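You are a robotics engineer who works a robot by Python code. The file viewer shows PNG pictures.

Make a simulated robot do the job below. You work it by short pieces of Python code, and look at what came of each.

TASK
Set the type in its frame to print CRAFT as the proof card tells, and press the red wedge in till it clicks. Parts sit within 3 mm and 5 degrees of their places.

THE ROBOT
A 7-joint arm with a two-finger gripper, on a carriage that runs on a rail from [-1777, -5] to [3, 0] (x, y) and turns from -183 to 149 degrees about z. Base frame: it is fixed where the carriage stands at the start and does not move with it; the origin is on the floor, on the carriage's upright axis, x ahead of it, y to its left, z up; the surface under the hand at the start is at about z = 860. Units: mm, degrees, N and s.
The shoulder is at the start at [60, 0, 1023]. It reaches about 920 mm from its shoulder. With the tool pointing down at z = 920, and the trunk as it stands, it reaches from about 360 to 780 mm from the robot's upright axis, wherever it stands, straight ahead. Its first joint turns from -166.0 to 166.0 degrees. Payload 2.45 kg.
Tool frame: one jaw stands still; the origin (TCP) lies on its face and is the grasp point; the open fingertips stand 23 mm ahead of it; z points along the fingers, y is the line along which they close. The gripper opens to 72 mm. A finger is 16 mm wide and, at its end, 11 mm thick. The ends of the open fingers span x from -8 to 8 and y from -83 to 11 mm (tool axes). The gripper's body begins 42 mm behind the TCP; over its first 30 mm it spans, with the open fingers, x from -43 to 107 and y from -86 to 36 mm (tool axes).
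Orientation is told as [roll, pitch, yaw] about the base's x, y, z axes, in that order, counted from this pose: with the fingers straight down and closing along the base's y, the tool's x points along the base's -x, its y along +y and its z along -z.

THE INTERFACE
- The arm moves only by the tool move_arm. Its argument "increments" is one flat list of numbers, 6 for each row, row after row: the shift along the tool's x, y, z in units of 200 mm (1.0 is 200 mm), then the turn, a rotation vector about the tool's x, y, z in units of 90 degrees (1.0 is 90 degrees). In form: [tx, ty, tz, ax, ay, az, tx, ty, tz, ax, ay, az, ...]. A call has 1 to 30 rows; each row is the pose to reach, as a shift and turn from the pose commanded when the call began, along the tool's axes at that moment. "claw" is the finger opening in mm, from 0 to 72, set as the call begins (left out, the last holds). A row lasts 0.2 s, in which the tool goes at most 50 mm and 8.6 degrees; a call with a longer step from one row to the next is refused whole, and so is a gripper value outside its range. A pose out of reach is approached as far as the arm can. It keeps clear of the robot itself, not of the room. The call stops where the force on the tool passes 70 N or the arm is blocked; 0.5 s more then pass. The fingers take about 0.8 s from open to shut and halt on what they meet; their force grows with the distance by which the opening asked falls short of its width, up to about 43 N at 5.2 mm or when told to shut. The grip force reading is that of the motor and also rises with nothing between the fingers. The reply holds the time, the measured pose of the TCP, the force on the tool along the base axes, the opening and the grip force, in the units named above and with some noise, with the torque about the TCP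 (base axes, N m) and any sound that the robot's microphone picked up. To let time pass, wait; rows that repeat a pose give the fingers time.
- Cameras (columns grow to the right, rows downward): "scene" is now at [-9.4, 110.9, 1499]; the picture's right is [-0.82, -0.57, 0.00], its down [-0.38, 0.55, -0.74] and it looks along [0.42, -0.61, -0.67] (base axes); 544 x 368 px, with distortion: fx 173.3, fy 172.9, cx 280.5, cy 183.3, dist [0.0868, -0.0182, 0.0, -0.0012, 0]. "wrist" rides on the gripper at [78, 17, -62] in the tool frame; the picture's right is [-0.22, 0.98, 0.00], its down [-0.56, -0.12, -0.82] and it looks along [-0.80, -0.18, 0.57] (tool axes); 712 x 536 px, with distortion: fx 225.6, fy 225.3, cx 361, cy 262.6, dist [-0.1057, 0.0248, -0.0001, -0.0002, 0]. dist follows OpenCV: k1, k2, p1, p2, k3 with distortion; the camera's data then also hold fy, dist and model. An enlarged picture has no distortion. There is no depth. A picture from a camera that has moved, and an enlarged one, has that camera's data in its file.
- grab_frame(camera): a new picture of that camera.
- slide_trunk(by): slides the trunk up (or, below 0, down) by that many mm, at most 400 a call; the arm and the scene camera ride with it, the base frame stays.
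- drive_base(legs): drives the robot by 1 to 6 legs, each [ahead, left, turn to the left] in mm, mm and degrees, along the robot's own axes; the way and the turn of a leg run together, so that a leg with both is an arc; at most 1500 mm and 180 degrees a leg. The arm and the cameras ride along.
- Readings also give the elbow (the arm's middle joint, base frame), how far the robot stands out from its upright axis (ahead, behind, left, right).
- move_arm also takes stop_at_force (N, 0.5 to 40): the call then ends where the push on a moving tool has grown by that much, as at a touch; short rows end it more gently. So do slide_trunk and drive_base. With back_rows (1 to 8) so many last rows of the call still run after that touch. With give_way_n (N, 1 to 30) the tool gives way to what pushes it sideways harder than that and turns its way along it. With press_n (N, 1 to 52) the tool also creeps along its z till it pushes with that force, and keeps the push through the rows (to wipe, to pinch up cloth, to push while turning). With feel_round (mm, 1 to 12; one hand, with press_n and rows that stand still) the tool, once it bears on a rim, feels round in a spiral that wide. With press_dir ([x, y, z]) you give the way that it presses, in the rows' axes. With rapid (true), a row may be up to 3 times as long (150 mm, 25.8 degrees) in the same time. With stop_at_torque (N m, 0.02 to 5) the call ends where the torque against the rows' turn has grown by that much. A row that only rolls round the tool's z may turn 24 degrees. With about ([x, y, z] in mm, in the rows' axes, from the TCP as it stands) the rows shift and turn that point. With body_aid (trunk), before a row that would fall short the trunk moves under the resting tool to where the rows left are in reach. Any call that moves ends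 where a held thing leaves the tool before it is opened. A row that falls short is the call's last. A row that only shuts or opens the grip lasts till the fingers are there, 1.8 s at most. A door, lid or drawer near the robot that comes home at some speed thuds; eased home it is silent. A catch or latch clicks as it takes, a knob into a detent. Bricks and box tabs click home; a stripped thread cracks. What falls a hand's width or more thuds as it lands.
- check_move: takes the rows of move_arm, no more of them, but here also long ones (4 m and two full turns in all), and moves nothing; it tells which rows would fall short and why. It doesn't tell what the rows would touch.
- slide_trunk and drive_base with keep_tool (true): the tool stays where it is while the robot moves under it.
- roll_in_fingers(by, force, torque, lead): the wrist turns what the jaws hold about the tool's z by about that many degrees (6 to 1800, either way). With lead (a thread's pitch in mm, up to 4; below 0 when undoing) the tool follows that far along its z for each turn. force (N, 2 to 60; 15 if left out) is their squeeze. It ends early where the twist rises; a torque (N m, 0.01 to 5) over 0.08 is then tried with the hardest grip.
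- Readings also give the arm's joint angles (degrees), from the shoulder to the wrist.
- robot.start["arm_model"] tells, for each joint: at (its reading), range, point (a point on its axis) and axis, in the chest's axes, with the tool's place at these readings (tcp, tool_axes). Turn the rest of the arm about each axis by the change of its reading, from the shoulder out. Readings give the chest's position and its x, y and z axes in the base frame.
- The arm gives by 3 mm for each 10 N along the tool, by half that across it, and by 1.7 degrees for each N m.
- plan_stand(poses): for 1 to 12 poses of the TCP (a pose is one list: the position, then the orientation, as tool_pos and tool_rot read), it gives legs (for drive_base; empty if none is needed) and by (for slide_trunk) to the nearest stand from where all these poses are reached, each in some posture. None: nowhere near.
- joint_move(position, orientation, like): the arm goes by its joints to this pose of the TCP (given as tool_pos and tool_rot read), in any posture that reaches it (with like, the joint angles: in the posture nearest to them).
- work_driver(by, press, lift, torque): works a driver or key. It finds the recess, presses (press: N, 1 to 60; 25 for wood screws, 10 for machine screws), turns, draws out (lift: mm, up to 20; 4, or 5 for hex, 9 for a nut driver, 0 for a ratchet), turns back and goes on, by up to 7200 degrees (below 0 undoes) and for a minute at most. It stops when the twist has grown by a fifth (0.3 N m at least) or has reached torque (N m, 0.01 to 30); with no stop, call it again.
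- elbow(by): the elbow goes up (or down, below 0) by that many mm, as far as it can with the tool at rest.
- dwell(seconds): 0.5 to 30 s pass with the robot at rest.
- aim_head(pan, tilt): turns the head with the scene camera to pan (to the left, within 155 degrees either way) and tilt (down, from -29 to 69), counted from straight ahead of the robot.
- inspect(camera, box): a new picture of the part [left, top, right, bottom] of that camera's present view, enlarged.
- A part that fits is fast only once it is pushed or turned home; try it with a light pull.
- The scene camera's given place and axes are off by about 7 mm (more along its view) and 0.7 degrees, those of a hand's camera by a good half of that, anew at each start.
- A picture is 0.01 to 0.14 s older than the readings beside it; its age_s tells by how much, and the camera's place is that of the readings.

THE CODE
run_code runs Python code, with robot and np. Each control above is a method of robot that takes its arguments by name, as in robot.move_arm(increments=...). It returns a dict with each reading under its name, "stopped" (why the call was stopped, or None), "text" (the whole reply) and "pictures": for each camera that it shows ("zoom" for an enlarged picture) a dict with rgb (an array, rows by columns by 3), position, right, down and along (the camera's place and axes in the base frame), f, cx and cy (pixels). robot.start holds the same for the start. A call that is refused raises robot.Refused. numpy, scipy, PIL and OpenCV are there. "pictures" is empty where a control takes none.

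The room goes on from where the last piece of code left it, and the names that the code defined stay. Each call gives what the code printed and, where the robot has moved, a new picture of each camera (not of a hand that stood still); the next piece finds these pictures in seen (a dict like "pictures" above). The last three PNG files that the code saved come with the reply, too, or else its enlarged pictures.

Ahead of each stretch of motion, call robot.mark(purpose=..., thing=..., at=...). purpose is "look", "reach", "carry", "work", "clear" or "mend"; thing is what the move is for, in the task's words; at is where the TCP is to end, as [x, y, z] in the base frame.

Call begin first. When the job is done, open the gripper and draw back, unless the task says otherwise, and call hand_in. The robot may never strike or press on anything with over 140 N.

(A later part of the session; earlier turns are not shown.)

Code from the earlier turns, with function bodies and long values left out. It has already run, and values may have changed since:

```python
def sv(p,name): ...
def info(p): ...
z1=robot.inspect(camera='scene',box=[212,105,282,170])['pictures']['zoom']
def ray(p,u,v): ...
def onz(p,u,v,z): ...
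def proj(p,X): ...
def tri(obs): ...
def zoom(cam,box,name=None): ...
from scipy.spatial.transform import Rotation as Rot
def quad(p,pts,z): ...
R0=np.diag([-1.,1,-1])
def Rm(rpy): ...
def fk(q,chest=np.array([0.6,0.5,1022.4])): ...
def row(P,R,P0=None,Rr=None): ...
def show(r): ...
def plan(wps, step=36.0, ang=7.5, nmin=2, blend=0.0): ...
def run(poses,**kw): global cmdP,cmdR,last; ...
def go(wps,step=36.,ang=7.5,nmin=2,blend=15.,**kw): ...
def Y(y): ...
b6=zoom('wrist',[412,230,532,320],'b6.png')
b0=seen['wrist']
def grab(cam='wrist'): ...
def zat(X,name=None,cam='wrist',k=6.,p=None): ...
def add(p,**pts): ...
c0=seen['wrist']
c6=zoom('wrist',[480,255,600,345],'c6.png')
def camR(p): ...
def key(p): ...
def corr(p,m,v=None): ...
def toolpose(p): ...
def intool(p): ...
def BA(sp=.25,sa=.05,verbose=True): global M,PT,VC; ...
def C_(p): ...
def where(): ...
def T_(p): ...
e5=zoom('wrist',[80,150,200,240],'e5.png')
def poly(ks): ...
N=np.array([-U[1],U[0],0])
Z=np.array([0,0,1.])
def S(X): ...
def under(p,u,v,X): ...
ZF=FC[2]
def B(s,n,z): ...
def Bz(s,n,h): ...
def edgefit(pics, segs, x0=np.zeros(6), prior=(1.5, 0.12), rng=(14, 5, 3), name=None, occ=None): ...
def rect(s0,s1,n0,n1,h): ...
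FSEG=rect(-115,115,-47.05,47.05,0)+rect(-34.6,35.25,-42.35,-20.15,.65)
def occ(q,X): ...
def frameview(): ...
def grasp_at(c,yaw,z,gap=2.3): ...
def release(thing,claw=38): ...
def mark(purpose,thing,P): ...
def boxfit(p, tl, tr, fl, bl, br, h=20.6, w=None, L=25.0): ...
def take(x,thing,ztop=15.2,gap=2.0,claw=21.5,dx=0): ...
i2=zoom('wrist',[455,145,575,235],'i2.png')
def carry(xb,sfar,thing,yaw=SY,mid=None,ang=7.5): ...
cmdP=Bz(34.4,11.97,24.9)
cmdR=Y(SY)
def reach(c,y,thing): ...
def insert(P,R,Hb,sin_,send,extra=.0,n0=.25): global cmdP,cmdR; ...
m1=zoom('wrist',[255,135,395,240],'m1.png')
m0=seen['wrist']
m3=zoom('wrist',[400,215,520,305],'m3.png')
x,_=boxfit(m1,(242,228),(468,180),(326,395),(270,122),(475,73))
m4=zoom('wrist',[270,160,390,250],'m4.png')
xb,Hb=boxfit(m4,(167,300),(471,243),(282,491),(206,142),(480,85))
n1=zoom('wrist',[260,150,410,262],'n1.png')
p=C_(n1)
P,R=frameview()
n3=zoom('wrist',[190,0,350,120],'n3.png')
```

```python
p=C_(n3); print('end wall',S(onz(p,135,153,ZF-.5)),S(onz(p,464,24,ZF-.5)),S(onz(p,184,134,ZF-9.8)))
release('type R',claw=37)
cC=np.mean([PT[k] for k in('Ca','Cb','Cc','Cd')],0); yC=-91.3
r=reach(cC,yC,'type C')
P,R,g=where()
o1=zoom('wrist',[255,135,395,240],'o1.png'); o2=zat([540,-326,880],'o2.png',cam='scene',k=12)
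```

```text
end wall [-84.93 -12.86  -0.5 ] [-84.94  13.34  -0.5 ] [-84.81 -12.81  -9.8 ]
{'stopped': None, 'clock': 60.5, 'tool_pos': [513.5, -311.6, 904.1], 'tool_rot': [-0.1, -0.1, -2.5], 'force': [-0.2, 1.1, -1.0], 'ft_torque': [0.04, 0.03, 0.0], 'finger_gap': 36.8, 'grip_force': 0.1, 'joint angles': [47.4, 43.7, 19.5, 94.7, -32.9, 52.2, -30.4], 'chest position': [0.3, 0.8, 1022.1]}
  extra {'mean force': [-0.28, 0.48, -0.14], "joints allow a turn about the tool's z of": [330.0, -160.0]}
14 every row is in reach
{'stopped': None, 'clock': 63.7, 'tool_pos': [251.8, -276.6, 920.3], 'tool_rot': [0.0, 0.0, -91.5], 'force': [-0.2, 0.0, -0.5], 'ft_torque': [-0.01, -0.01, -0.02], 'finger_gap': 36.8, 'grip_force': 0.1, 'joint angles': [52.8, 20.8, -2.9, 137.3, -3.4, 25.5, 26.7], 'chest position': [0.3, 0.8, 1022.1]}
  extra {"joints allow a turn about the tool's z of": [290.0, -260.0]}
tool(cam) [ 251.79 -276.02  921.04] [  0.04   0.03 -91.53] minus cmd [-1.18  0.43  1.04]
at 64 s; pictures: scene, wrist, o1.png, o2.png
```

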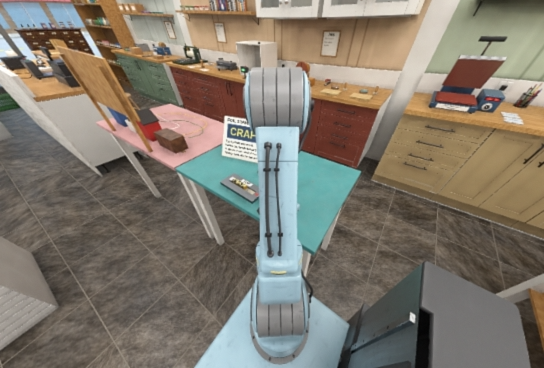

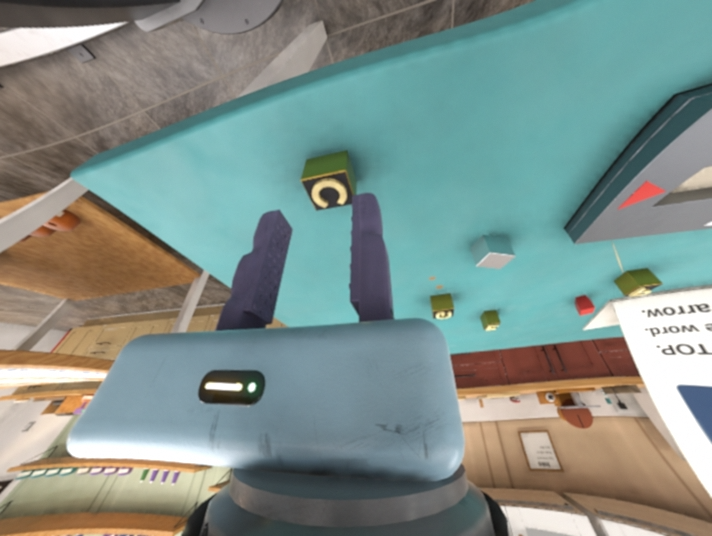

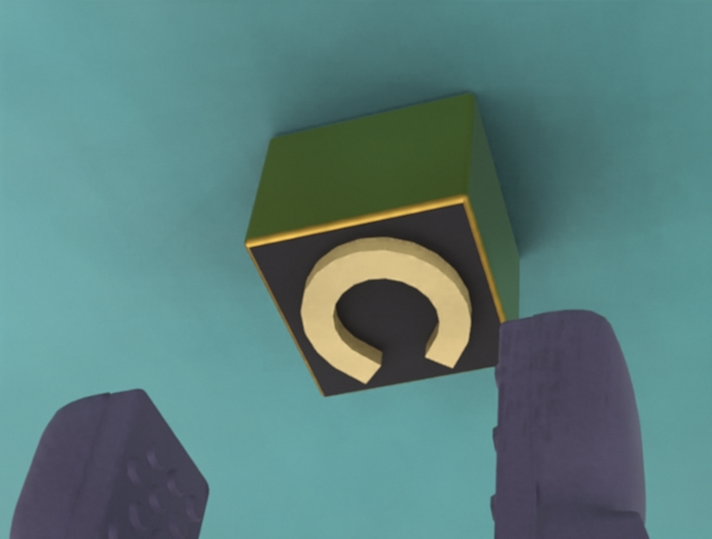

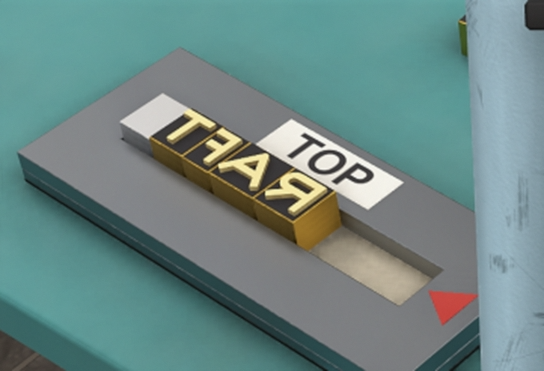

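```python
x,_=boxfit(o1,(244,242),(467,194),(324,397),(272,138),(474,91))
r=take(x,'type C',ztop=15.3)
o3=zoom('wrist',[270,160,390,250],'o3.png')
```

```text
near x,y,top z [11.19 -2.22 39.69] yaw -0.48 w,h [22.45 20.59] tilt [-0.12 -0.47] centre x -0.04 res 0.9
grasp [ 252.83 -276.59  895.61]
{'stopped': None, 'clock': 64.7, 'tool_pos': [253.1, -276.3, 897.6], 'tool_rot': [-0.1, 0.2, -90.9], 'force': [-0.9, 0.0, 0.3], 'ft_torque': [0.02, -0.01, 0.01], 'finger_gap': 36.8, 'grip_force': 0.0, 'joint angles': [53.2, 24.6, -2.3, 137.9, -1.7, 20.5, 27.2], 'chest position': [0.3, 0.7, 1022.1]}
  extra {"joints allow a turn about the tool's z of": [290.0, -260.0]}
{'stopped': None, 'clock': 65.4, 'tool_pos': [252.9, -276.2, 897.7], 'tool_rot': [-0.1, 0.1, -90.9], 'force': [-0.5, 0.0, -0.1], 'ft_torque': [0.01, 0.02, -0.01], 'finger_gap': 24.8, 'grip_force': 25.8, 'joint angles': [53.1, 24.5, -2.4, 137.9, -1.7, 20.5, 27.2], 'chest position': [0.2, 0.8, 1022.1]}
  extra {'mean force': [-0.02, -0.22, 0.12], "joints allow a turn about the tool's z of": [290.0, -260.0]}
at 65 s; pictures: scene, wrist, o3.png
```

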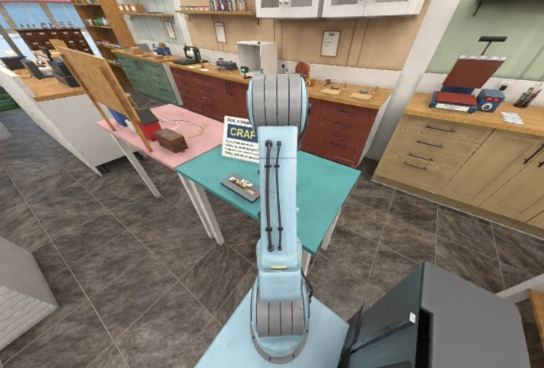

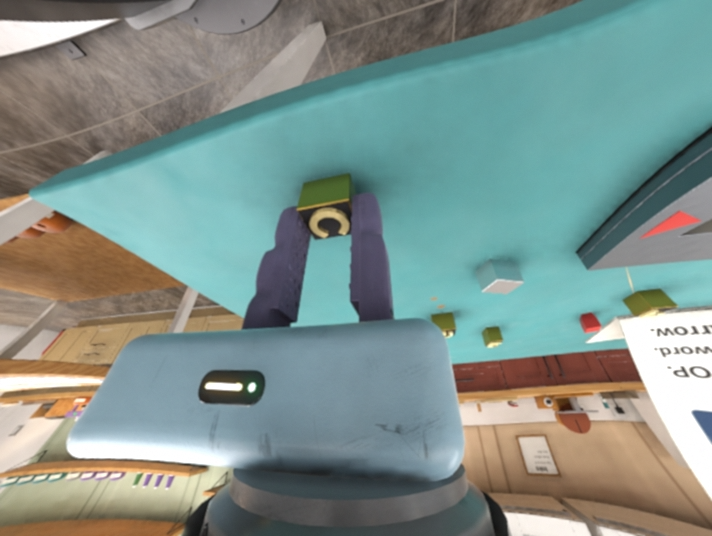

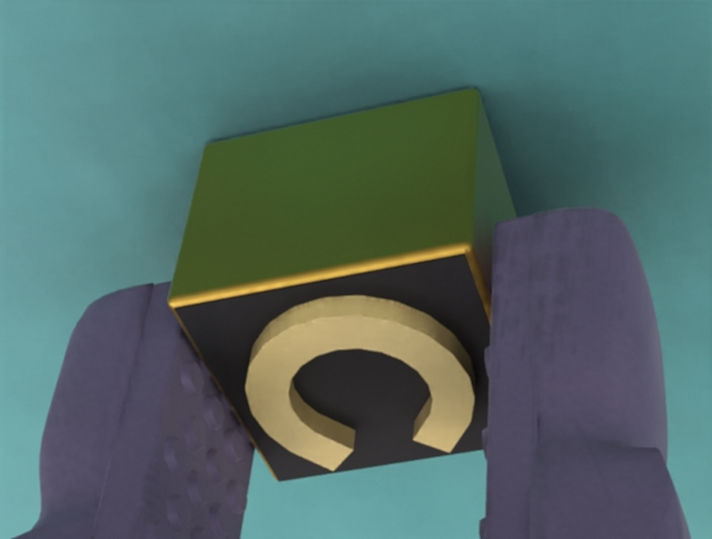

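```python
xb,Hb=boxfit(o3,(167,301),(470,243),(277,482),(206,143),(479,86))
r=carry(xb,-24.6,'type C',ang=8.0)
P,R=frameview(); print([S(P+R@h) for h in Hb])
p1=zoom('wrist',[260,160,410,272],'p1.png'); p2=zoom('wrist',[220,10,380,130],'p2.png')
```

```text
near x,y,top z [11.56  0.04 15.73] yaw -0.54 w,h [22.47 20.57] tilt [-0.17 -0.54] centre x 0.32 res 1.1
15 every row is in reach
{'stopped': None, 'clock': 68.8, 'tool_pos': [489.6, -312.4, 918.1], 'tool_rot': [-0.1, -0.1, -2.5], 'force': [0.1, 0.1, -1.7], 'ft_torque': [-0.02, 0.01, -0.03], 'finger_gap': 24.8, 'grip_force': 28.4, 'joint angles': [49.7, 40.3, 20.3, 99.0, -32.4, 51.1, -31.1], 'chest position': [0.3, 0.7, 1021.6]}
  extra {"joints allow a turn about the tool's z of": [330.0, -160.0]}
fit [-0.35 -0.28 -0.81  0.    0.04 -0.08] n 111 med 0.22 {0: (32, -0.0), 2: (73, 0.1), 3: (3, 0.1), 4: (1, 2.8), 7: (2, 0.0)}
tool in slot axes [-36.22  12.6   40.5 ] cmd [-37.51  12.46  40.3 ] [-0.13 -0.17 -2.56]
[array([-47.54, -12.37,  24.71]), array([-47.73,  12.63,  24.73]), array([-25.07, -12.2 ,  24.99]), array([-47.29, -12.35,   4.15]), array([-47.48,  12.65,   4.16]), array([-24.82, -12.18,   4.42]), array([-25.01,  12.82,   4.44])]
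at 69 s; pictures: scene, wrist, p1.png, p2.png
```

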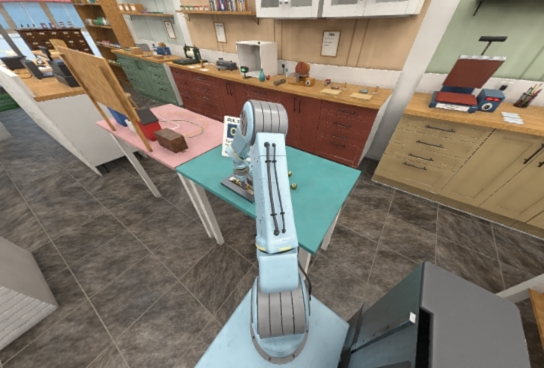

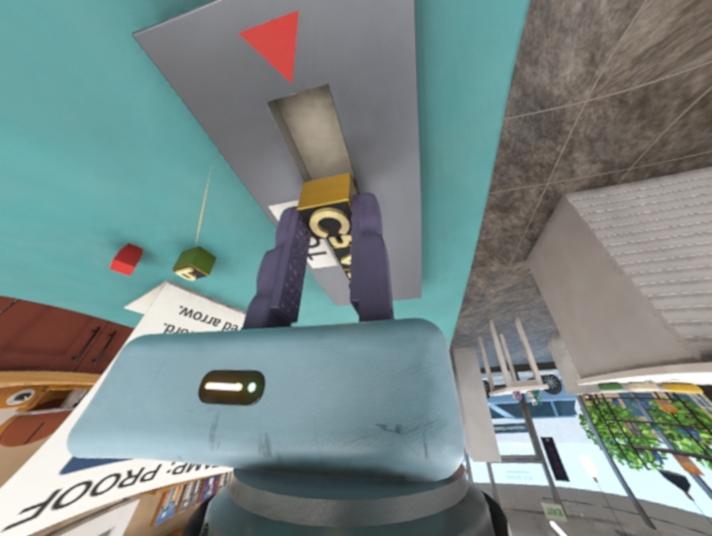

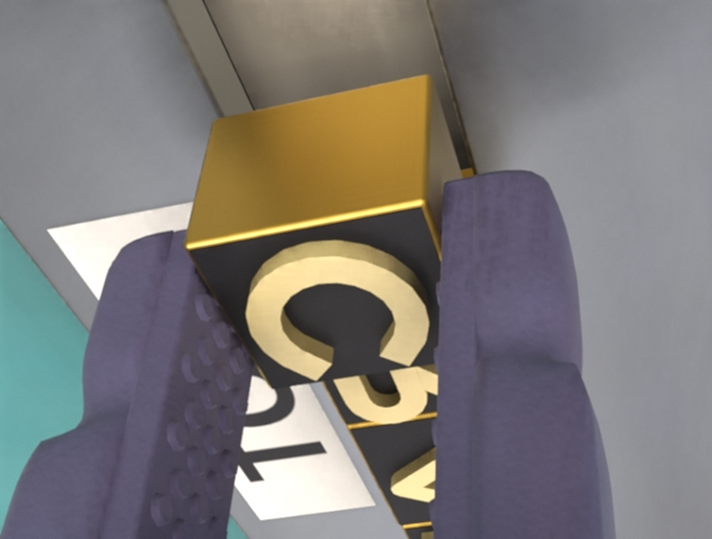

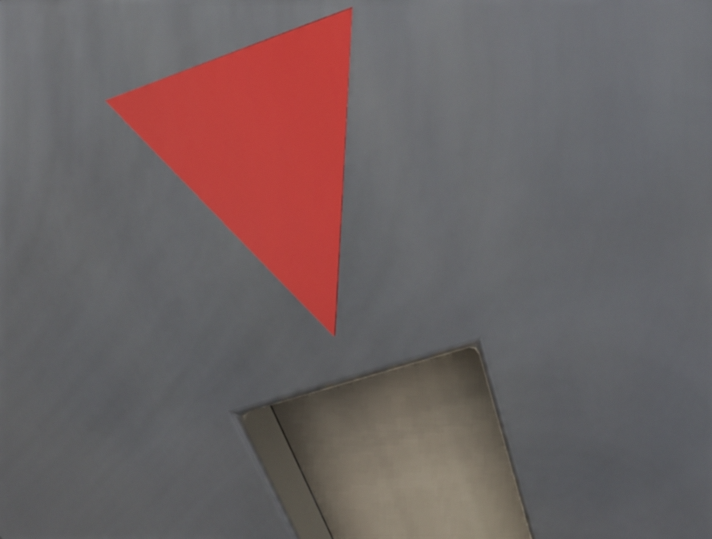

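```python
FSEG+= [(PT['ar0'],PT['ar1']),(PT['ar1'],PT['ar2']),(PT['ar2'],PT['ar0'])]
P,R=frameview(); print([S(P+R@h) for h in Hb])
p=C_(p1); print('R foot',S(onz(p,466,170,ZF-9.8)),'A near top',S(onz(p,347,427,ZF+10.8)),'l3',S(onz(p,47,229,ZF+.65)))
p=C_(p2); print('end',S(onz(p,242,416,ZF-.5)),S(onz(p,478,346,ZF-.5)),'ar0',S(onz(p,335,336,ZF+.45)))
```

```text
fit [-0.58 -2.09  0.19  0.9   0.03 -0.07] n 136 med 0.18 {0: (33, -0.1), 2: (72, 0.2), 4: (1, 2.3), 7: (2, -1.6), 8: (14, -0.1), 9: (5, 0.2), 10: (9, 0.0)}
tool in slot axes [-36.39  11.77  41.16] cmd [-37.51  12.46  40.3 ] [ 0.76 -0.14 -2.55]
[array([-47.72, -12.95,  25.  ]), array([-47.91,  12.04,  25.4 ]), array([-25.25, -12.78,  25.27]), array([-47.47, -12.62,   4.43]), array([-47.66,  12.38,   4.84]), array([-25.  , -12.45,   4.7 ]), array([-25.19,  12.55,   5.11])]
R foot [-23.48  10.57  -9.8 ] A near top [  0.76 -13.09  10.8 ] l3 [-34.92 -41.72   0.65]
end [-84.97 -13.17  -0.5 ] [-84.97  13.02  -0.5 ] ar0 [-89.05  -0.2    0.45]
at 69 s; pictures: 222_zoom.png, 223_zoom.png, 224_zoom.png
```

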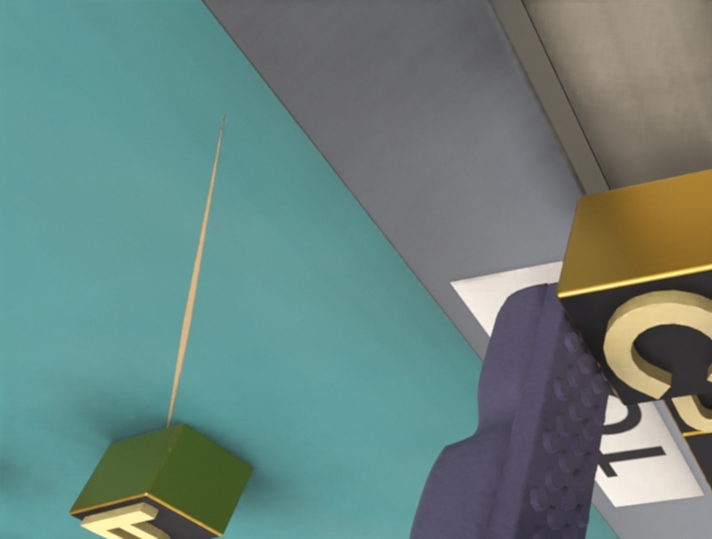

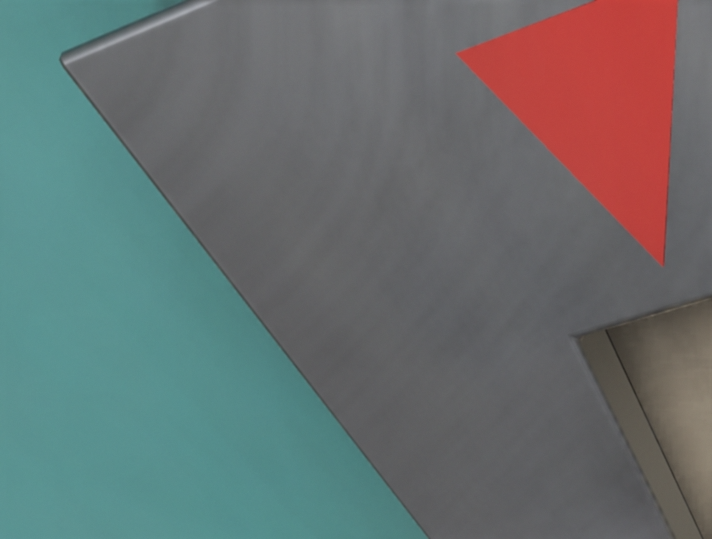

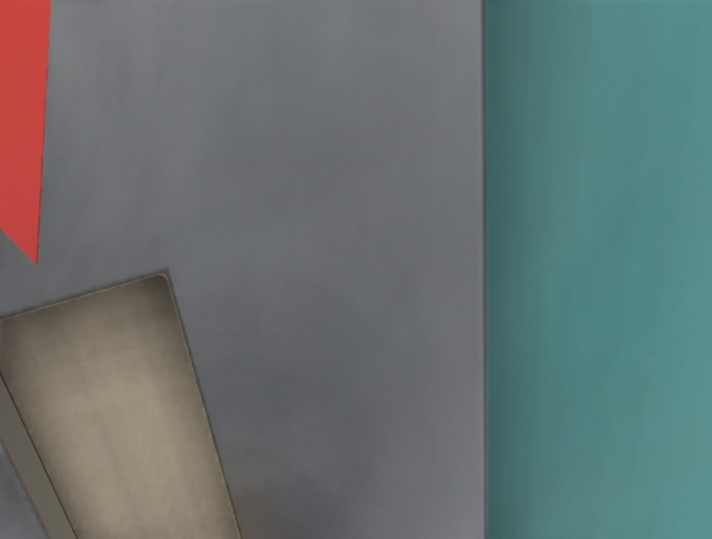

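```python
r=insert(P,R,Hb,-24.8,-23.3,extra=.1,n0=.1)
P,R=frameview(); print([S(P+R@h) for h in Hb])
p3=zoom('wrist',[250,160,430,295],'p3.png')
```

```text
shift 0.29803181994391537 1.7980318199439154 0.13341572532707371 -14.670105868853819
{'stopped': None, 'clock': 70.1, 'tool_pos': [490.2, -312.0, 904.4], 'tool_rot': [-0.1, 0.1, -2.7], 'force': [-3.6, 0.8, 2.4], 'ft_torque': [0.02, 0.15, -0.03], 'finger_gap': 24.8, 'grip_force': 28.2, 'joint angles': [49.2, 41.8, 19.6, 99.1, -32.5, 49.6, -29.9], 'chest position': [-0.1, 0.9, 1021.7]}
  extra {"joints allow a turn about the tool's z of": [330.0, -160.0]}
fit [-0.02 -0.62  0.4   0.77  0.04 -0.03] n 130 med 0.36 {0: (32, -0.1), 2: (65, 0.1), 3: (1, 4.2), 4: (1, 2.1), 7: (2, -2.0), 8: (15, -0.1), 9: (6, -0.2), 10: (8, 0.0)}
tool in slot axes [-35.95  11.87  27.39] cmd [-35.72  12.59  25.63] [ 0.75  0.08 -2.78]
[array([-47.43, -12.82,  11.27]), array([-47.53,  12.18,  11.68]), array([-24.96, -12.74,  11.46]), array([-47.26, -12.49,  -9.29]), array([-47.36,  12.51,  -8.89]), array([-24.79, -12.4 ,  -9.11]), array([-24.89,  12.59,  -8.71])]
at 70 s; pictures: scene, wrist, p3.png
```

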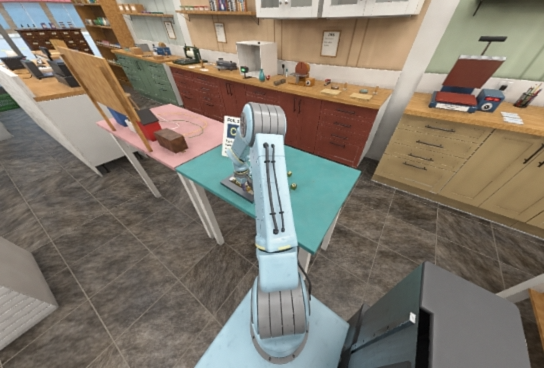

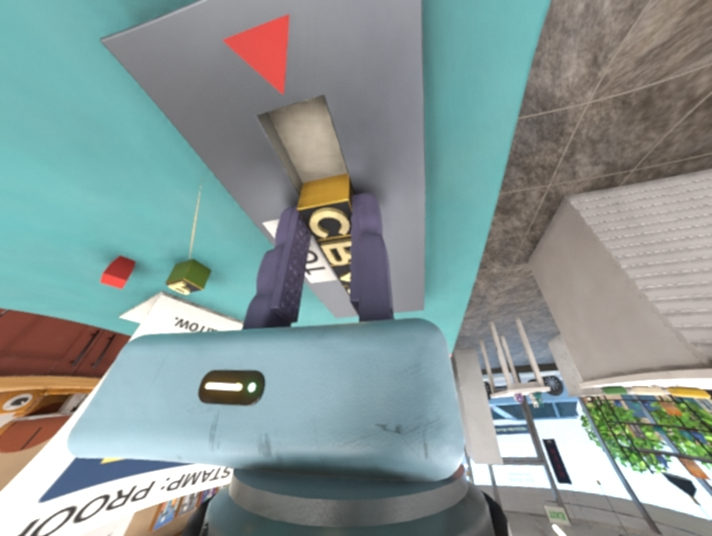

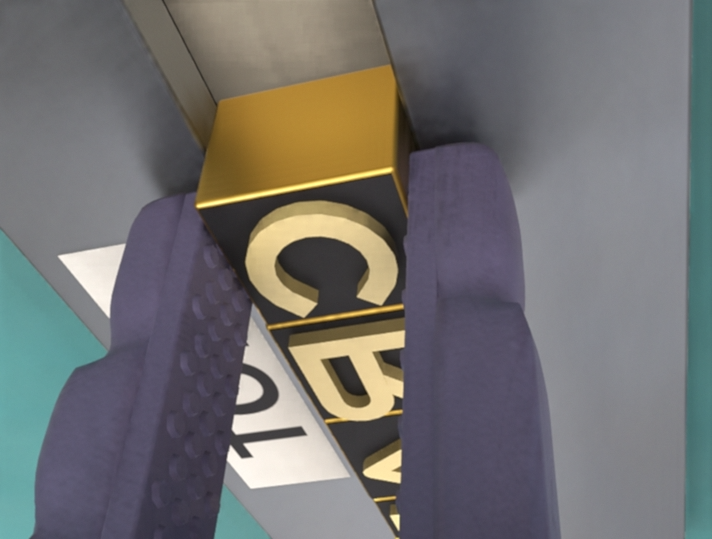

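```python
release('type C',claw=37)
cS=np.mean([PT[k] for k in('s2a','s2b','s2c','s2d')],0); yS=66.0
r=reach(cS,yS,'second spacer')
P,R,g=where()
q1=zoom('wrist',[255,135,395,240],'q1.png'); q2=zat([540,-326,880],'q2.png',cam='scene',k=12)
```

```text
{'stopped': None, 'clock': 71.1, 'tool_pos': [490.2, -311.8, 904.4], 'tool_rot': [-0.1, 0.1, -2.7], 'force': [0.3, -0.3, 0.5], 'ft_torque': [0.01, 0.02, 0.01], 'finger_gap': 36.8, 'grip_force': 0.1, 'joint angles': [49.2, 41.7, 19.6, 99.1, -32.5, 49.6, -29.9], 'chest position': [0.3, 0.8, 1021.6]}
  extra {'mean force': [-0.53, -0.09, 0.43], "joints allow a turn about the tool's z of": [330.0, -160.0]}
12 every row is in reach
{'stopped': None, 'clock': 74.0, 'tool_pos': [334.7, -368.8, 918.9], 'tool_rot': [-0.1, 0.1, 66.1], 'force': [-0.2, 0.0, 0.3], 'ft_torque': [-0.01, 0.01, -0.01], 'finger_gap': 36.8, 'grip_force': 0.0, 'joint angles': [79.9, 36.4, 35.9, 114.1, -45.2, 46.3, -101.1], 'chest position': [0.2, 0.8, 1021.7]}
  extra {"joints allow a turn about the tool's z of": [360.0, -80.0]}
tool(cam) [ 335.64 -369.41  919.54] [-0.1   0.14 65.94] minus cmd [ 1.51 -0.52 -0.46]
at 74 s; pictures: scene, wrist, q1.png, q2.png
```

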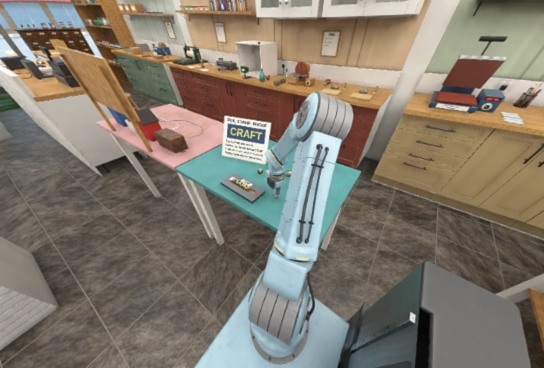

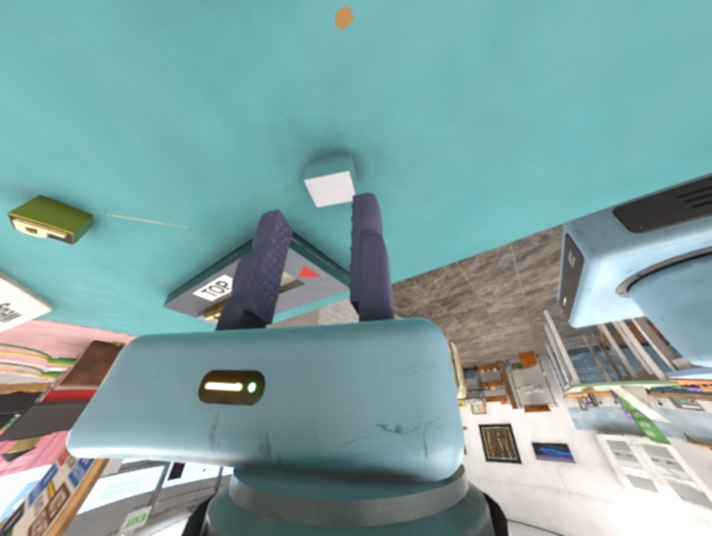

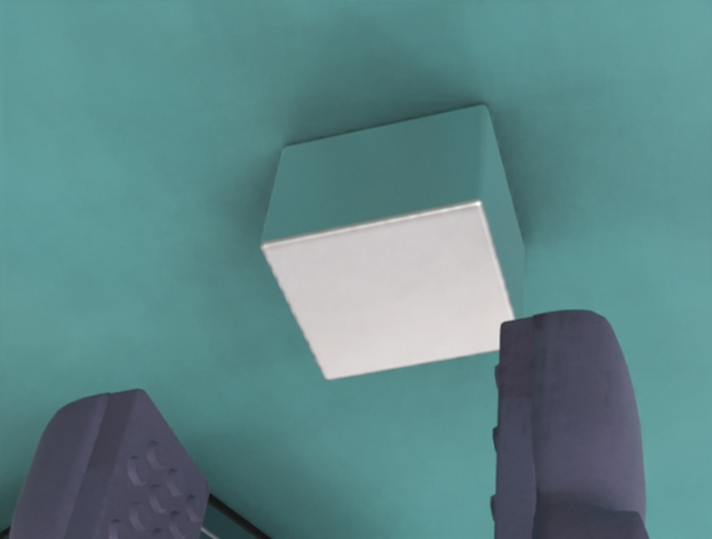

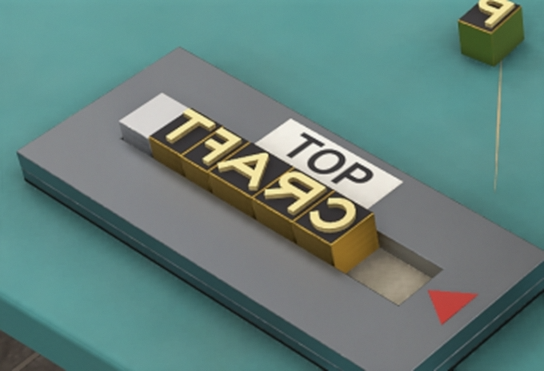

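```python
x,_=boxfit(q1,(260,244),(482,200),(327,380),(283,146),(487,103),h=19.5)
r=take(x,'second spacer',ztop=15.8)
q3=zoom('wrist',[270,160,390,250],'q3.png')
```

```text
near x,y,top z [ 9.51 -1.09 40.8 ] yaw 0.48 w,h [19.62 19.45] tilt [ 0.11 -0.27] centre x -0.3 res 0.8
grasp [ 333.45 -368.37  895.  ]
{'stopped': None, 'clock': 75.2, 'tool_pos': [334.3, -369.0, 895.1], 'tool_rot': [0.1, 0.2, 65.4], 'force': [-0.3, 1.0, -0.3], 'ft_torque': [0.02, 0.0, -0.03], 'finger_gap': 36.8, 'grip_force': 0.1, 'joint angles': [78.1, 38.7, 33.5, 114.9, -46.5, 42.7, -97.5], 'chest position': [0.2, 0.8, 1021.7]}
  extra {"joints allow a turn about the tool's z of": [360.0, -90.0]}
{'stopped': None, 'clock': 75.9, 'tool_pos': [334.4, -369.1, 895.0], 'tool_rot': [0.1, 0.2, 65.4], 'force': [0.6, 0.4, -0.2], 'ft_torque': [-0.02, -0.03, 0.02], 'finger_gap': 24.3, 'grip_force': 23.6, 'joint angles': [78.1, 38.8, 33.5, 114.9, -46.5, 42.7, -97.5], 'chest position': [0.3, 0.8, 1021.7]}
  extra {'mean force': [0.09, -0.04, 0.15], "joints allow a turn about the tool's z of": [360.0, -90.0]}
at 76 s; pictures: scene, wrist, q3.png
```

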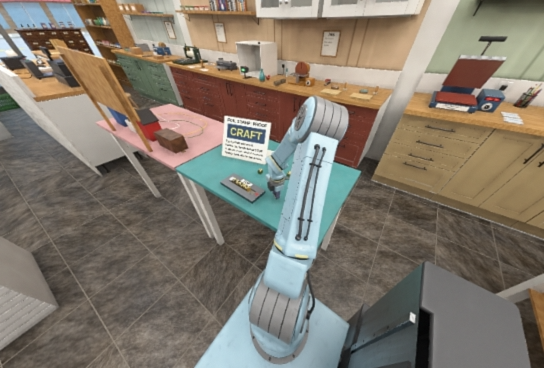

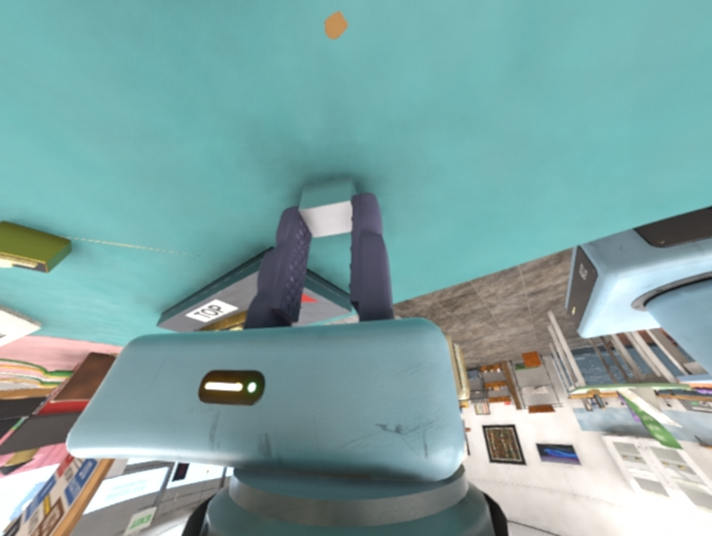

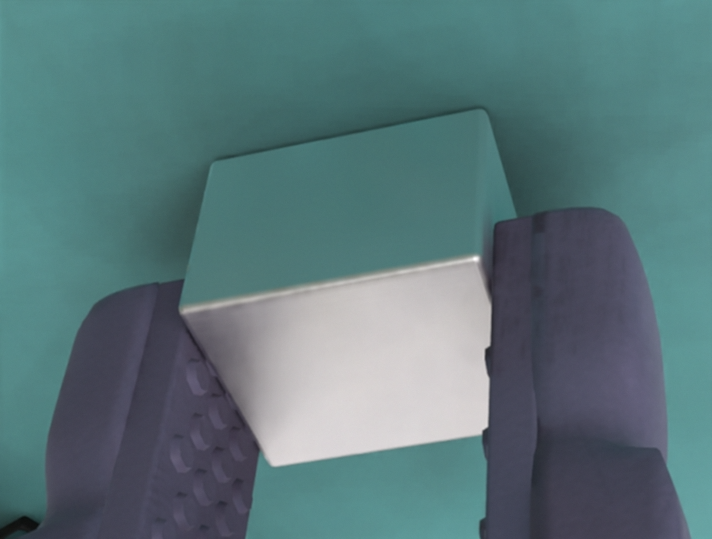

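```python
xb,Hb=boxfit(q3,(177,310),(480,255),(271,468),(211,161),(486,107),h=19.5)
r=carry(xb,-47.9,'second spacer',ang=8.0)
P,R=frameview(); print([S(P+R@h) for h in Hb])
r1=zoom('wrist',[260,160,410,272],'r1.png'); r2=zoom('wrist',[240,70,400,190],'r2.png')
```

```text
near x,y,top z [10.2   0.44 15.85] yaw 0.16 w,h [19.47 19.4 ] tilt [ 0.18 -0.51] centre x 0.46 res 1.0
12 every row is in reach
{'stopped': None, 'clock': 78.7, 'tool_pos': [468.0, -309.5, 917.8], 'tool_rot': [0.3, 0.0, -2.5], 'force': [0.8, 0.6, 0.2], 'ft_torque': [0.0, -0.02, 0.0], 'finger_gap': 24.3, 'grip_force': 23.4, 'joint angles': [51.5, 38.7, 20.3, 102.9, -31.5, 48.8, -31.6], 'chest position': [-0.7, 1.0, 1021.9]}
  extra {"joints allow a turn about the tool's z of": [340.0, -160.0]}
fit [-0.26 -2.03  0.24  1.28  0.01 -0.19] n 156 med 0.55 {0: (24, -0.0), 2: (68, -0.1), 3: (31, 0.7), 8: (9, 0.3), 9: (10, -1.8), 10: (14, -0.1)}
tool in slot axes [-58.58  11.69  40.03] cmd [-59.18  12.06  39.25] [ 1.45  0.14 -2.62]
[array([-68.96, -12.44,  23.68]), array([-68.82,  12.55,  24.23]), array([-49.49, -12.55,  23.8 ]), array([-68.83, -12.01,   4.28]), array([-68.69,  12.98,   4.83]), array([-49.36, -12.13,   4.41]), array([-49.21,  12.87,   4.96])]
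at 79 s; pictures: scene, wrist, r1.png, r2.png
```

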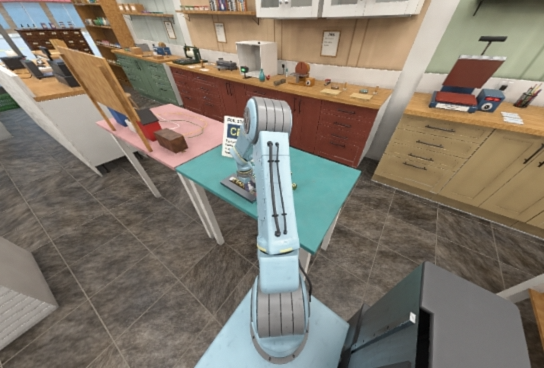

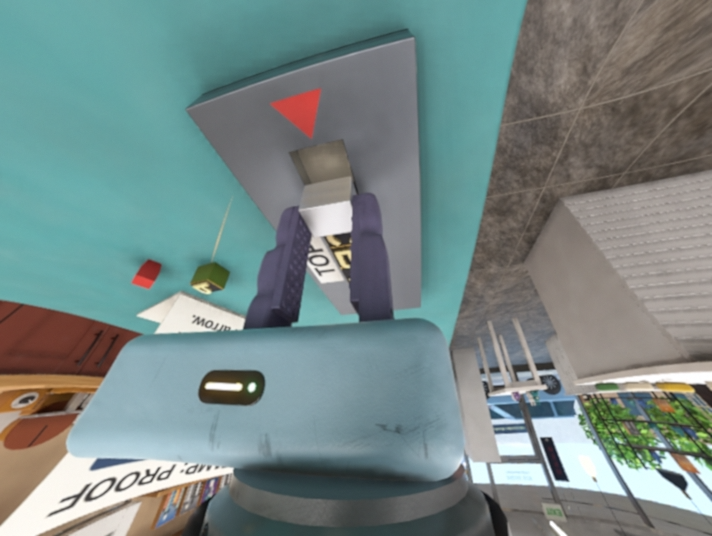

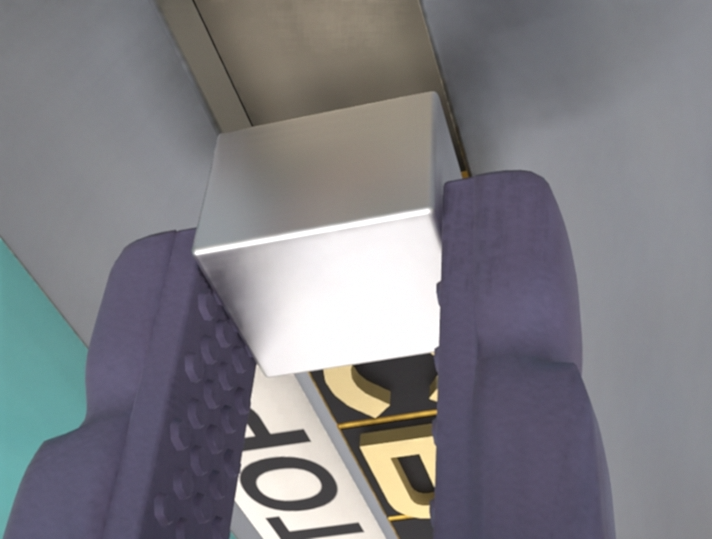

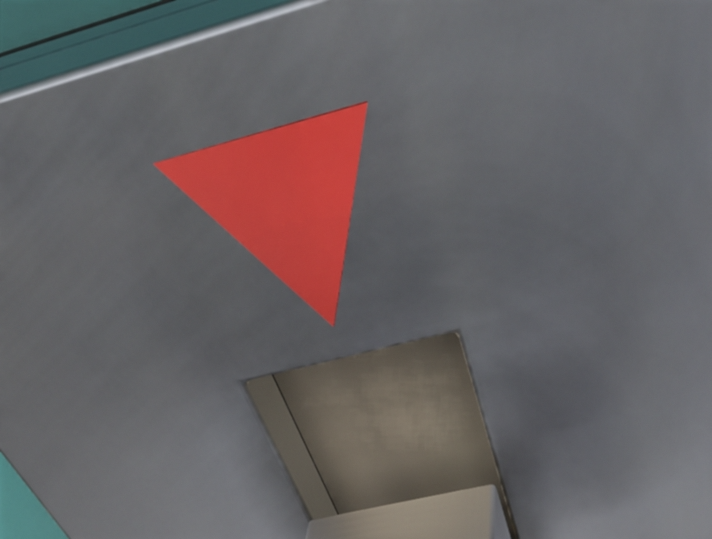

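```python
def frameview():
    ps=[zoom('wrist',b) for b in ([290,160,470,295],[160,140,340,275],[150,30,330,165],[290,20,470,155])]
    x=edgefit(ps,FSEG,occ=occ,rng=(22,8,4),prior=(1.5,.02)); VC[key(ps[0])]=x
    P,R=toolpose(ps[0]); Rv=Rot.from_rotvec(x[3:],degrees=True).as_matrix(); c=corr(ps[0],M)['position']
    P=c+x[:3]+Rv@(P-c); R=Rv@R
    print('tool in slot axes',S(P),'cmd',S(cmdP),Rot.from_matrix(R@R0).as_euler('xyz',degrees=True)); return P,R
P,R=frameview(); print([S(P+R@h) for h in Hb])
p=C_(r1); print('C foot',S(onz(p,465,172,ZF-9.8)),'R near top',S(onz(p,338,426,ZF+10.8)),'edges',[S(onz(p,u,v,ZF+h)) for u,v,h in((157,0,-.5),(220,131,-.5),(192,0,-9.8),(253,125,-9.8),(419,0,-.5),(470,172,-.5))])
p=C_(r2); print('end',S(onz(p,246,381,ZF-.3)),S(onz(p,458,332,ZF-.3)),'ar0',S(onz(p,333,326,ZF+.45)))
sv(r1,'r1.png')
```

```text
fit [-0.07  0.16 -1.22  0.01  0.   -0.01] n 169 med 0.88 {0: (27, -0.9), 2: (67, 0.5), 3: (28, 0.2), 8: (17, -1.3), 9: (14, -0.5), 10: (16, 1.4)}
tool in slot axes [-58.36  12.72  39.05] cmd [-59.18  12.06  39.25] [ 0.19  0.08 -2.44]
[array([-68.64, -11.79,  23.22]), array([-68.58,  13.21,  23.22]), array([-49.17, -11.84,  23.36]), array([-68.5 , -11.79,   3.82]), array([-68.43,  13.21,   3.82]), array([-49.02, -11.84,   3.96]), array([-48.96,  13.16,   3.97])]
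C foot [-46.98  11.22  -9.8 ] R near top [-24.16 -12.59  10.8 ] edges [array([-81.97, -13.13,  -0.5 ]), array([-65.9, -13.4,  -0.5]), array([-76.58, -13.35,  -9.8 ]), array([-59.82, -13.08,  -9.8 ]), array([-76.03,  13.2 ,  -0.5 ]), array([-53.91,  13.49,  -0.5 ])]
end [-85.28 -12.84  -0.3 ] [-85.17  13.18  -0.3 ] ar0 [-89.19  -0.1    0.45]
at 79 s; pictures: r1.png
```

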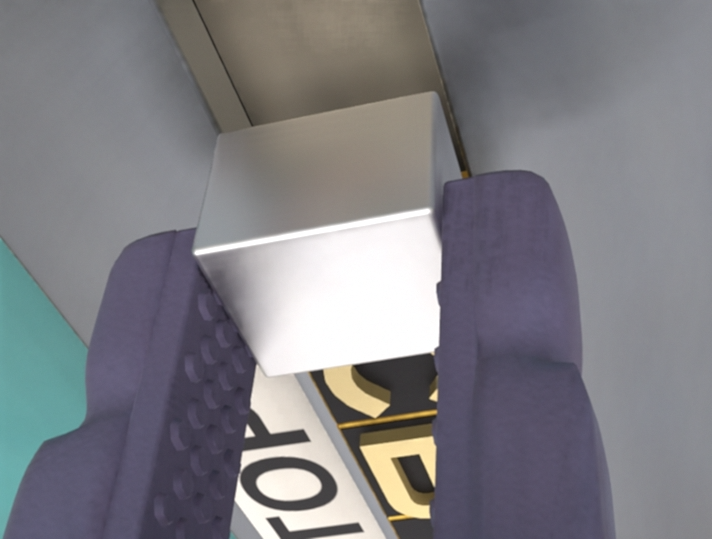

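```python
r=insert(P,R,Hb,-48.1,-46.2,extra=.4,n0=.1)
P,R=frameview(); print([S(P+R@h) for h in Hb])
r3=zoom('wrist',[240,130,420,265],'r3.png')
```

```text
shift 0.8908448173538304 2.790844817353829 -0.5821020342189726 -14.091393156395482
{'stopped': None, 'clock': 80.1, 'tool_pos': [469.8, -312.2, 904.0], 'tool_rot': [0.0, 0.1, -2.6], 'force': [-4.0, 0.6, 0.9], 'ft_torque': [0.09, 0.1, 0.01], 'finger_gap': 24.3, 'grip_force': 23.6, 'joint angles': [50.8, 40.0, 19.5, 103.0, -31.7, 46.9, -30.3], 'chest position': [-1.0, 1.1, 1021.9]}
  extra {"joints allow a turn about the tool's z of": [330.0, -160.0]}
fit [ 0.76 -1.29  1.11  1.03 -0.   -0.26] n 160 med 0.44 {0: (23, 0.1), 2: (58, 0.0), 3: (32, 0.7), 8: (19, 0.3), 9: (11, -1.1), 10: (17, -0.1)}
tool in slot axes [-57.35  11.41  26.41] cmd [-56.39  11.48  25.16] [ 0.92  0.18 -2.68]
[array([-67.76, -12.85,  10.28]), array([-67.59,  12.15,  10.6 ]), array([-48.29, -12.99,  10.39]), array([-67.65, -12.6 ,  -9.12]), array([-67.48,  12.4 ,  -8.8 ]), array([-48.18, -12.74,  -9.  ]), array([-48.01,  12.26,  -8.68])]
at 80 s; pictures: scene, wrist, r3.png
```

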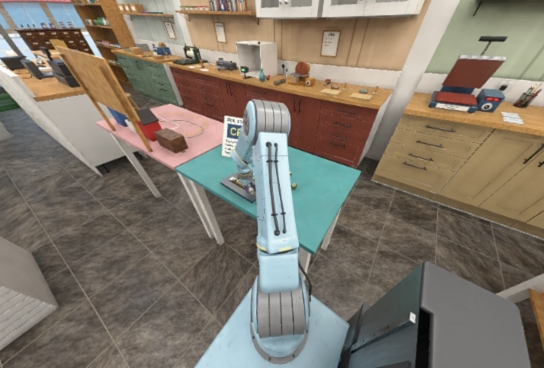

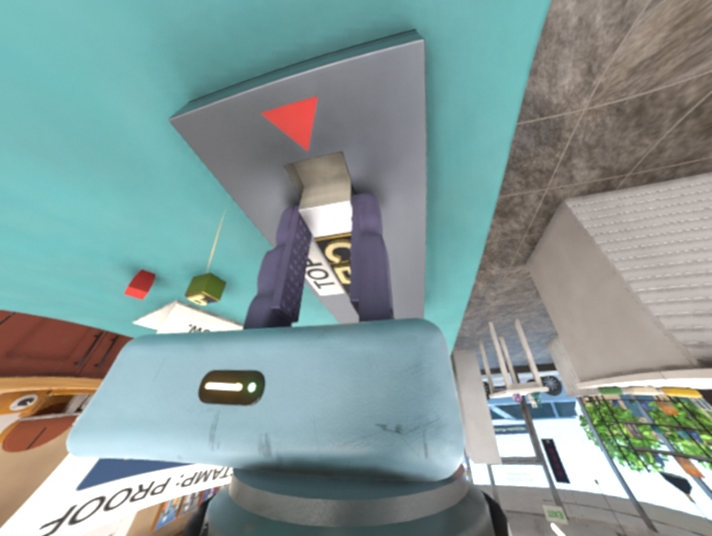

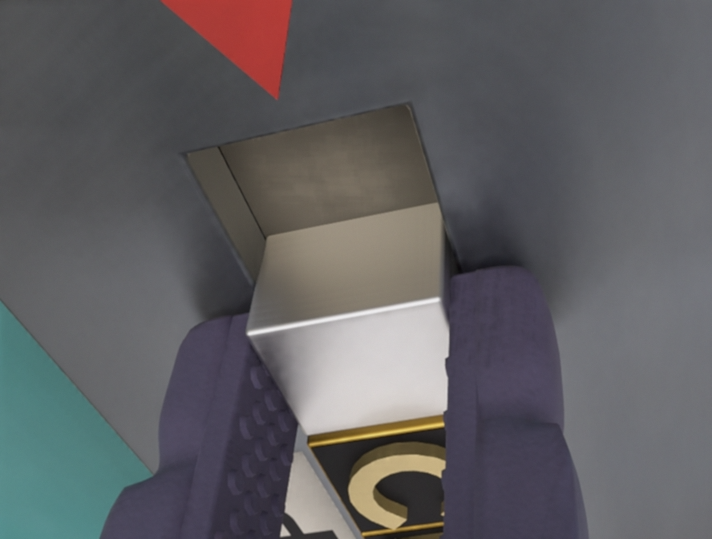

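```python
top,e=tri([(C_(m0),521,513),(C_(b0),472,414),(C_(c0),583,477)]); bot,e2_=tri([(C_(m3),503,266),(C_(b6),331,374),(C_(c6),326,338),(C_(e5),212,413)])
top2,e3_=tri([(C_(b0),611,406),(z1,146,63)]); print(top,e,bot,e2_,top2,e3_)
ua=(top2-top); ua[2]=0; ua/=np.linalg.norm(ua)
CARD=np.array([bot+(top-bot)*t+ua*a for t in np.linspace(0,1,60) for a in np.linspace(0,300,76)])
def clear(P,R,grow=0):
    L=(CARD-P)@R; lo=np.array([-43-grow,-86-grow,-130]); hi=np.array([107+grow,36+grow,-42])
    return np.linalg.norm(np.maximum(0,np.maximum(lo-L,L-hi)),axis=1).min()
print(quad(C_(m3),[(186,241),(305,213),(315,310),(207,331)],879.4),quad(C_(i2),[(246,424),(236,335),(507,232),(496,337)],879.4))
cW=np.array([511.4,-540.6])
for y in (24,-156): print(y,[round(clear(grasp_at(cW,y,z),Y(y)),1) for z in (895,920,940)])
yW=-156.3
ps=plan([(cmdP+N*1.5+Z*38,cmdR),(grasp_at(cW,yW,940),Y(yW)),(grasp_at(cW,yW,920),Y(yW))],step=40,ang=8.2,blend=18)
print([round(clear(*q)) for q in ps])
print(robot.check_move(increments=[float(v) for P_,R_ in ps+[(grasp_at(cW,yW,895),Y(yW))] for v in row(P_,R_)])['text'])
zat(cmdP+Z*90,'hand.png',cam='scene',k=5);
```

```text
[ 593.2 -670.  1072.2] [2.6, 1.1, 2.8] [ 562.5 -557.7  864.4] [0.7, 0.3, 0.2, 0.3] [ 896.1 -595.  1070.9] [0.1, 0.1]
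(array([ 512. , -541.4,  879.4]), [(15.9, 25.3), (26.1, -65.8), (16.0, -156.6), (25.6, 114.0)]) (array([ 509.9, -540.3,  879.4]), [(16.1, 23.7), (25.3, -65.9), (16.1, -155.7), (25.4, 114.0)])
24 [np.float64(4.7), np.float64(16.9), np.float64(26.6)]
-156 [np.float64(22.7), np.float64(34.7), np.float64(44.4)]
[191, 197, 189, 183, 179, 177, 178, 175, 168, 156, 142, 127, 114, 102, 93, 86, 82, 77, 68, 55, 41, 35]
every row is in reach
at 80 s; pictures: scene, wrist, hand.png
```

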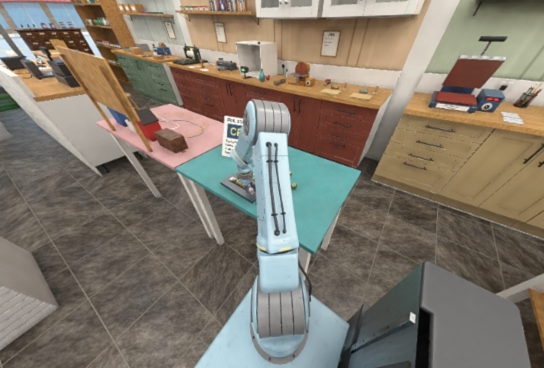

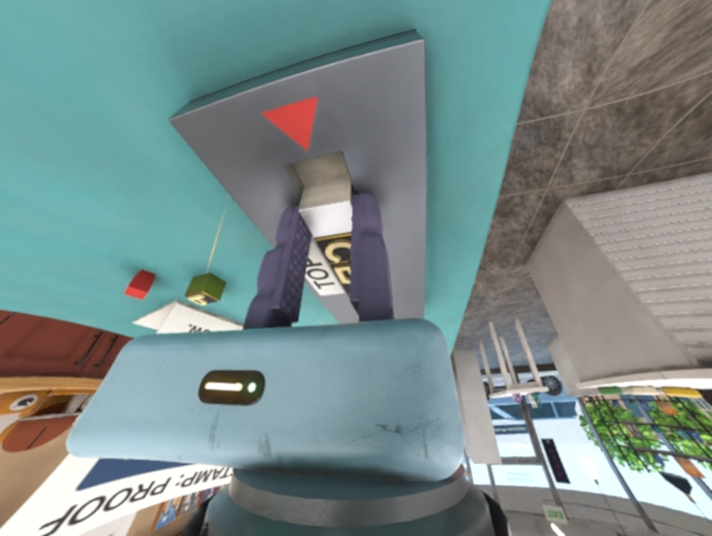

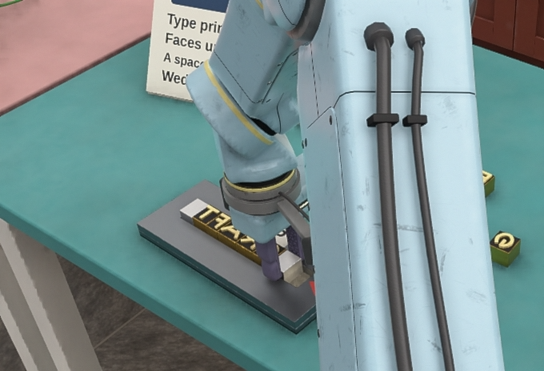

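```python
yW=24.0
ps=plan([(cmdP+N*1.5+Z*38,cmdR),(grasp_at(cW,yW,940),Y(yW)),(grasp_at(cW,yW,920),Y(yW))],step=40,ang=8.2,blend=18)
print([round(clear(*q)) for q in ps]); assert min(clear(*q) for q in ps)>12
release('second spacer',claw=36)
r=reach(cW,yW,'red wedge')
P,R,g=where()
t1=zoom('wrist',[255,135,395,240],'t1.png'); t2=zat([540,-326,880],'t2.png',cam='scene',k=12); t3=zat([530,-560,930],'t3.png',cam='scene',k=7)
```

```text
[191, 196, 166, 135, 106, 76, 47, 23, 17]
{'stopped': None, 'clock': 80.8, 'tool_pos': [470.7, -311.7, 903.0], 'tool_rot': [0.1, 0.2, -2.6], 'force': [0.1, 2.0, 0.0], 'ft_torque': [0.05, 0.02, 0.0], 'finger_gap': 36.3, 'grip_force': 0.1, 'joint angles': [50.7, 40.2, 19.4, 102.7, -31.7, 47.1, -30.3], 'chest position': [-0.7, 1.0, 1021.8]}
  extra {'mean force': [-1.51, 2.29, 0.85], "joints allow a turn about the tool's z of": [330.0, -160.0]}
9 every row is in reach
{'stopped': None, 'clock': 83.1, 'tool_pos': [506.1, -526.8, 920.9], 'tool_rot': [0.0, -0.1, 24.0], 'force': [0.5, 0.0, -0.7], 'ft_torque': [-0.02, -0.01, -0.02], 'finger_gap': 36.3, 'grip_force': 0.0, 'joint angles': [57.5, 62.3, 20.8, 50.1, -43.4, 83.1, -88.6], 'chest position': [-0.7, 0.9, 1021.8]}
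  extra {"joints allow a turn about the tool's z of": [330.0, -90.0]}
tool(cam) [ 507.55 -527.19  920.48] [-0.23 -0.08 23.96] minus cmd [ 2.17 -0.11  0.48]
at 83 s; pictures: scene, wrist, t1.png, t2.png, t3.png
```

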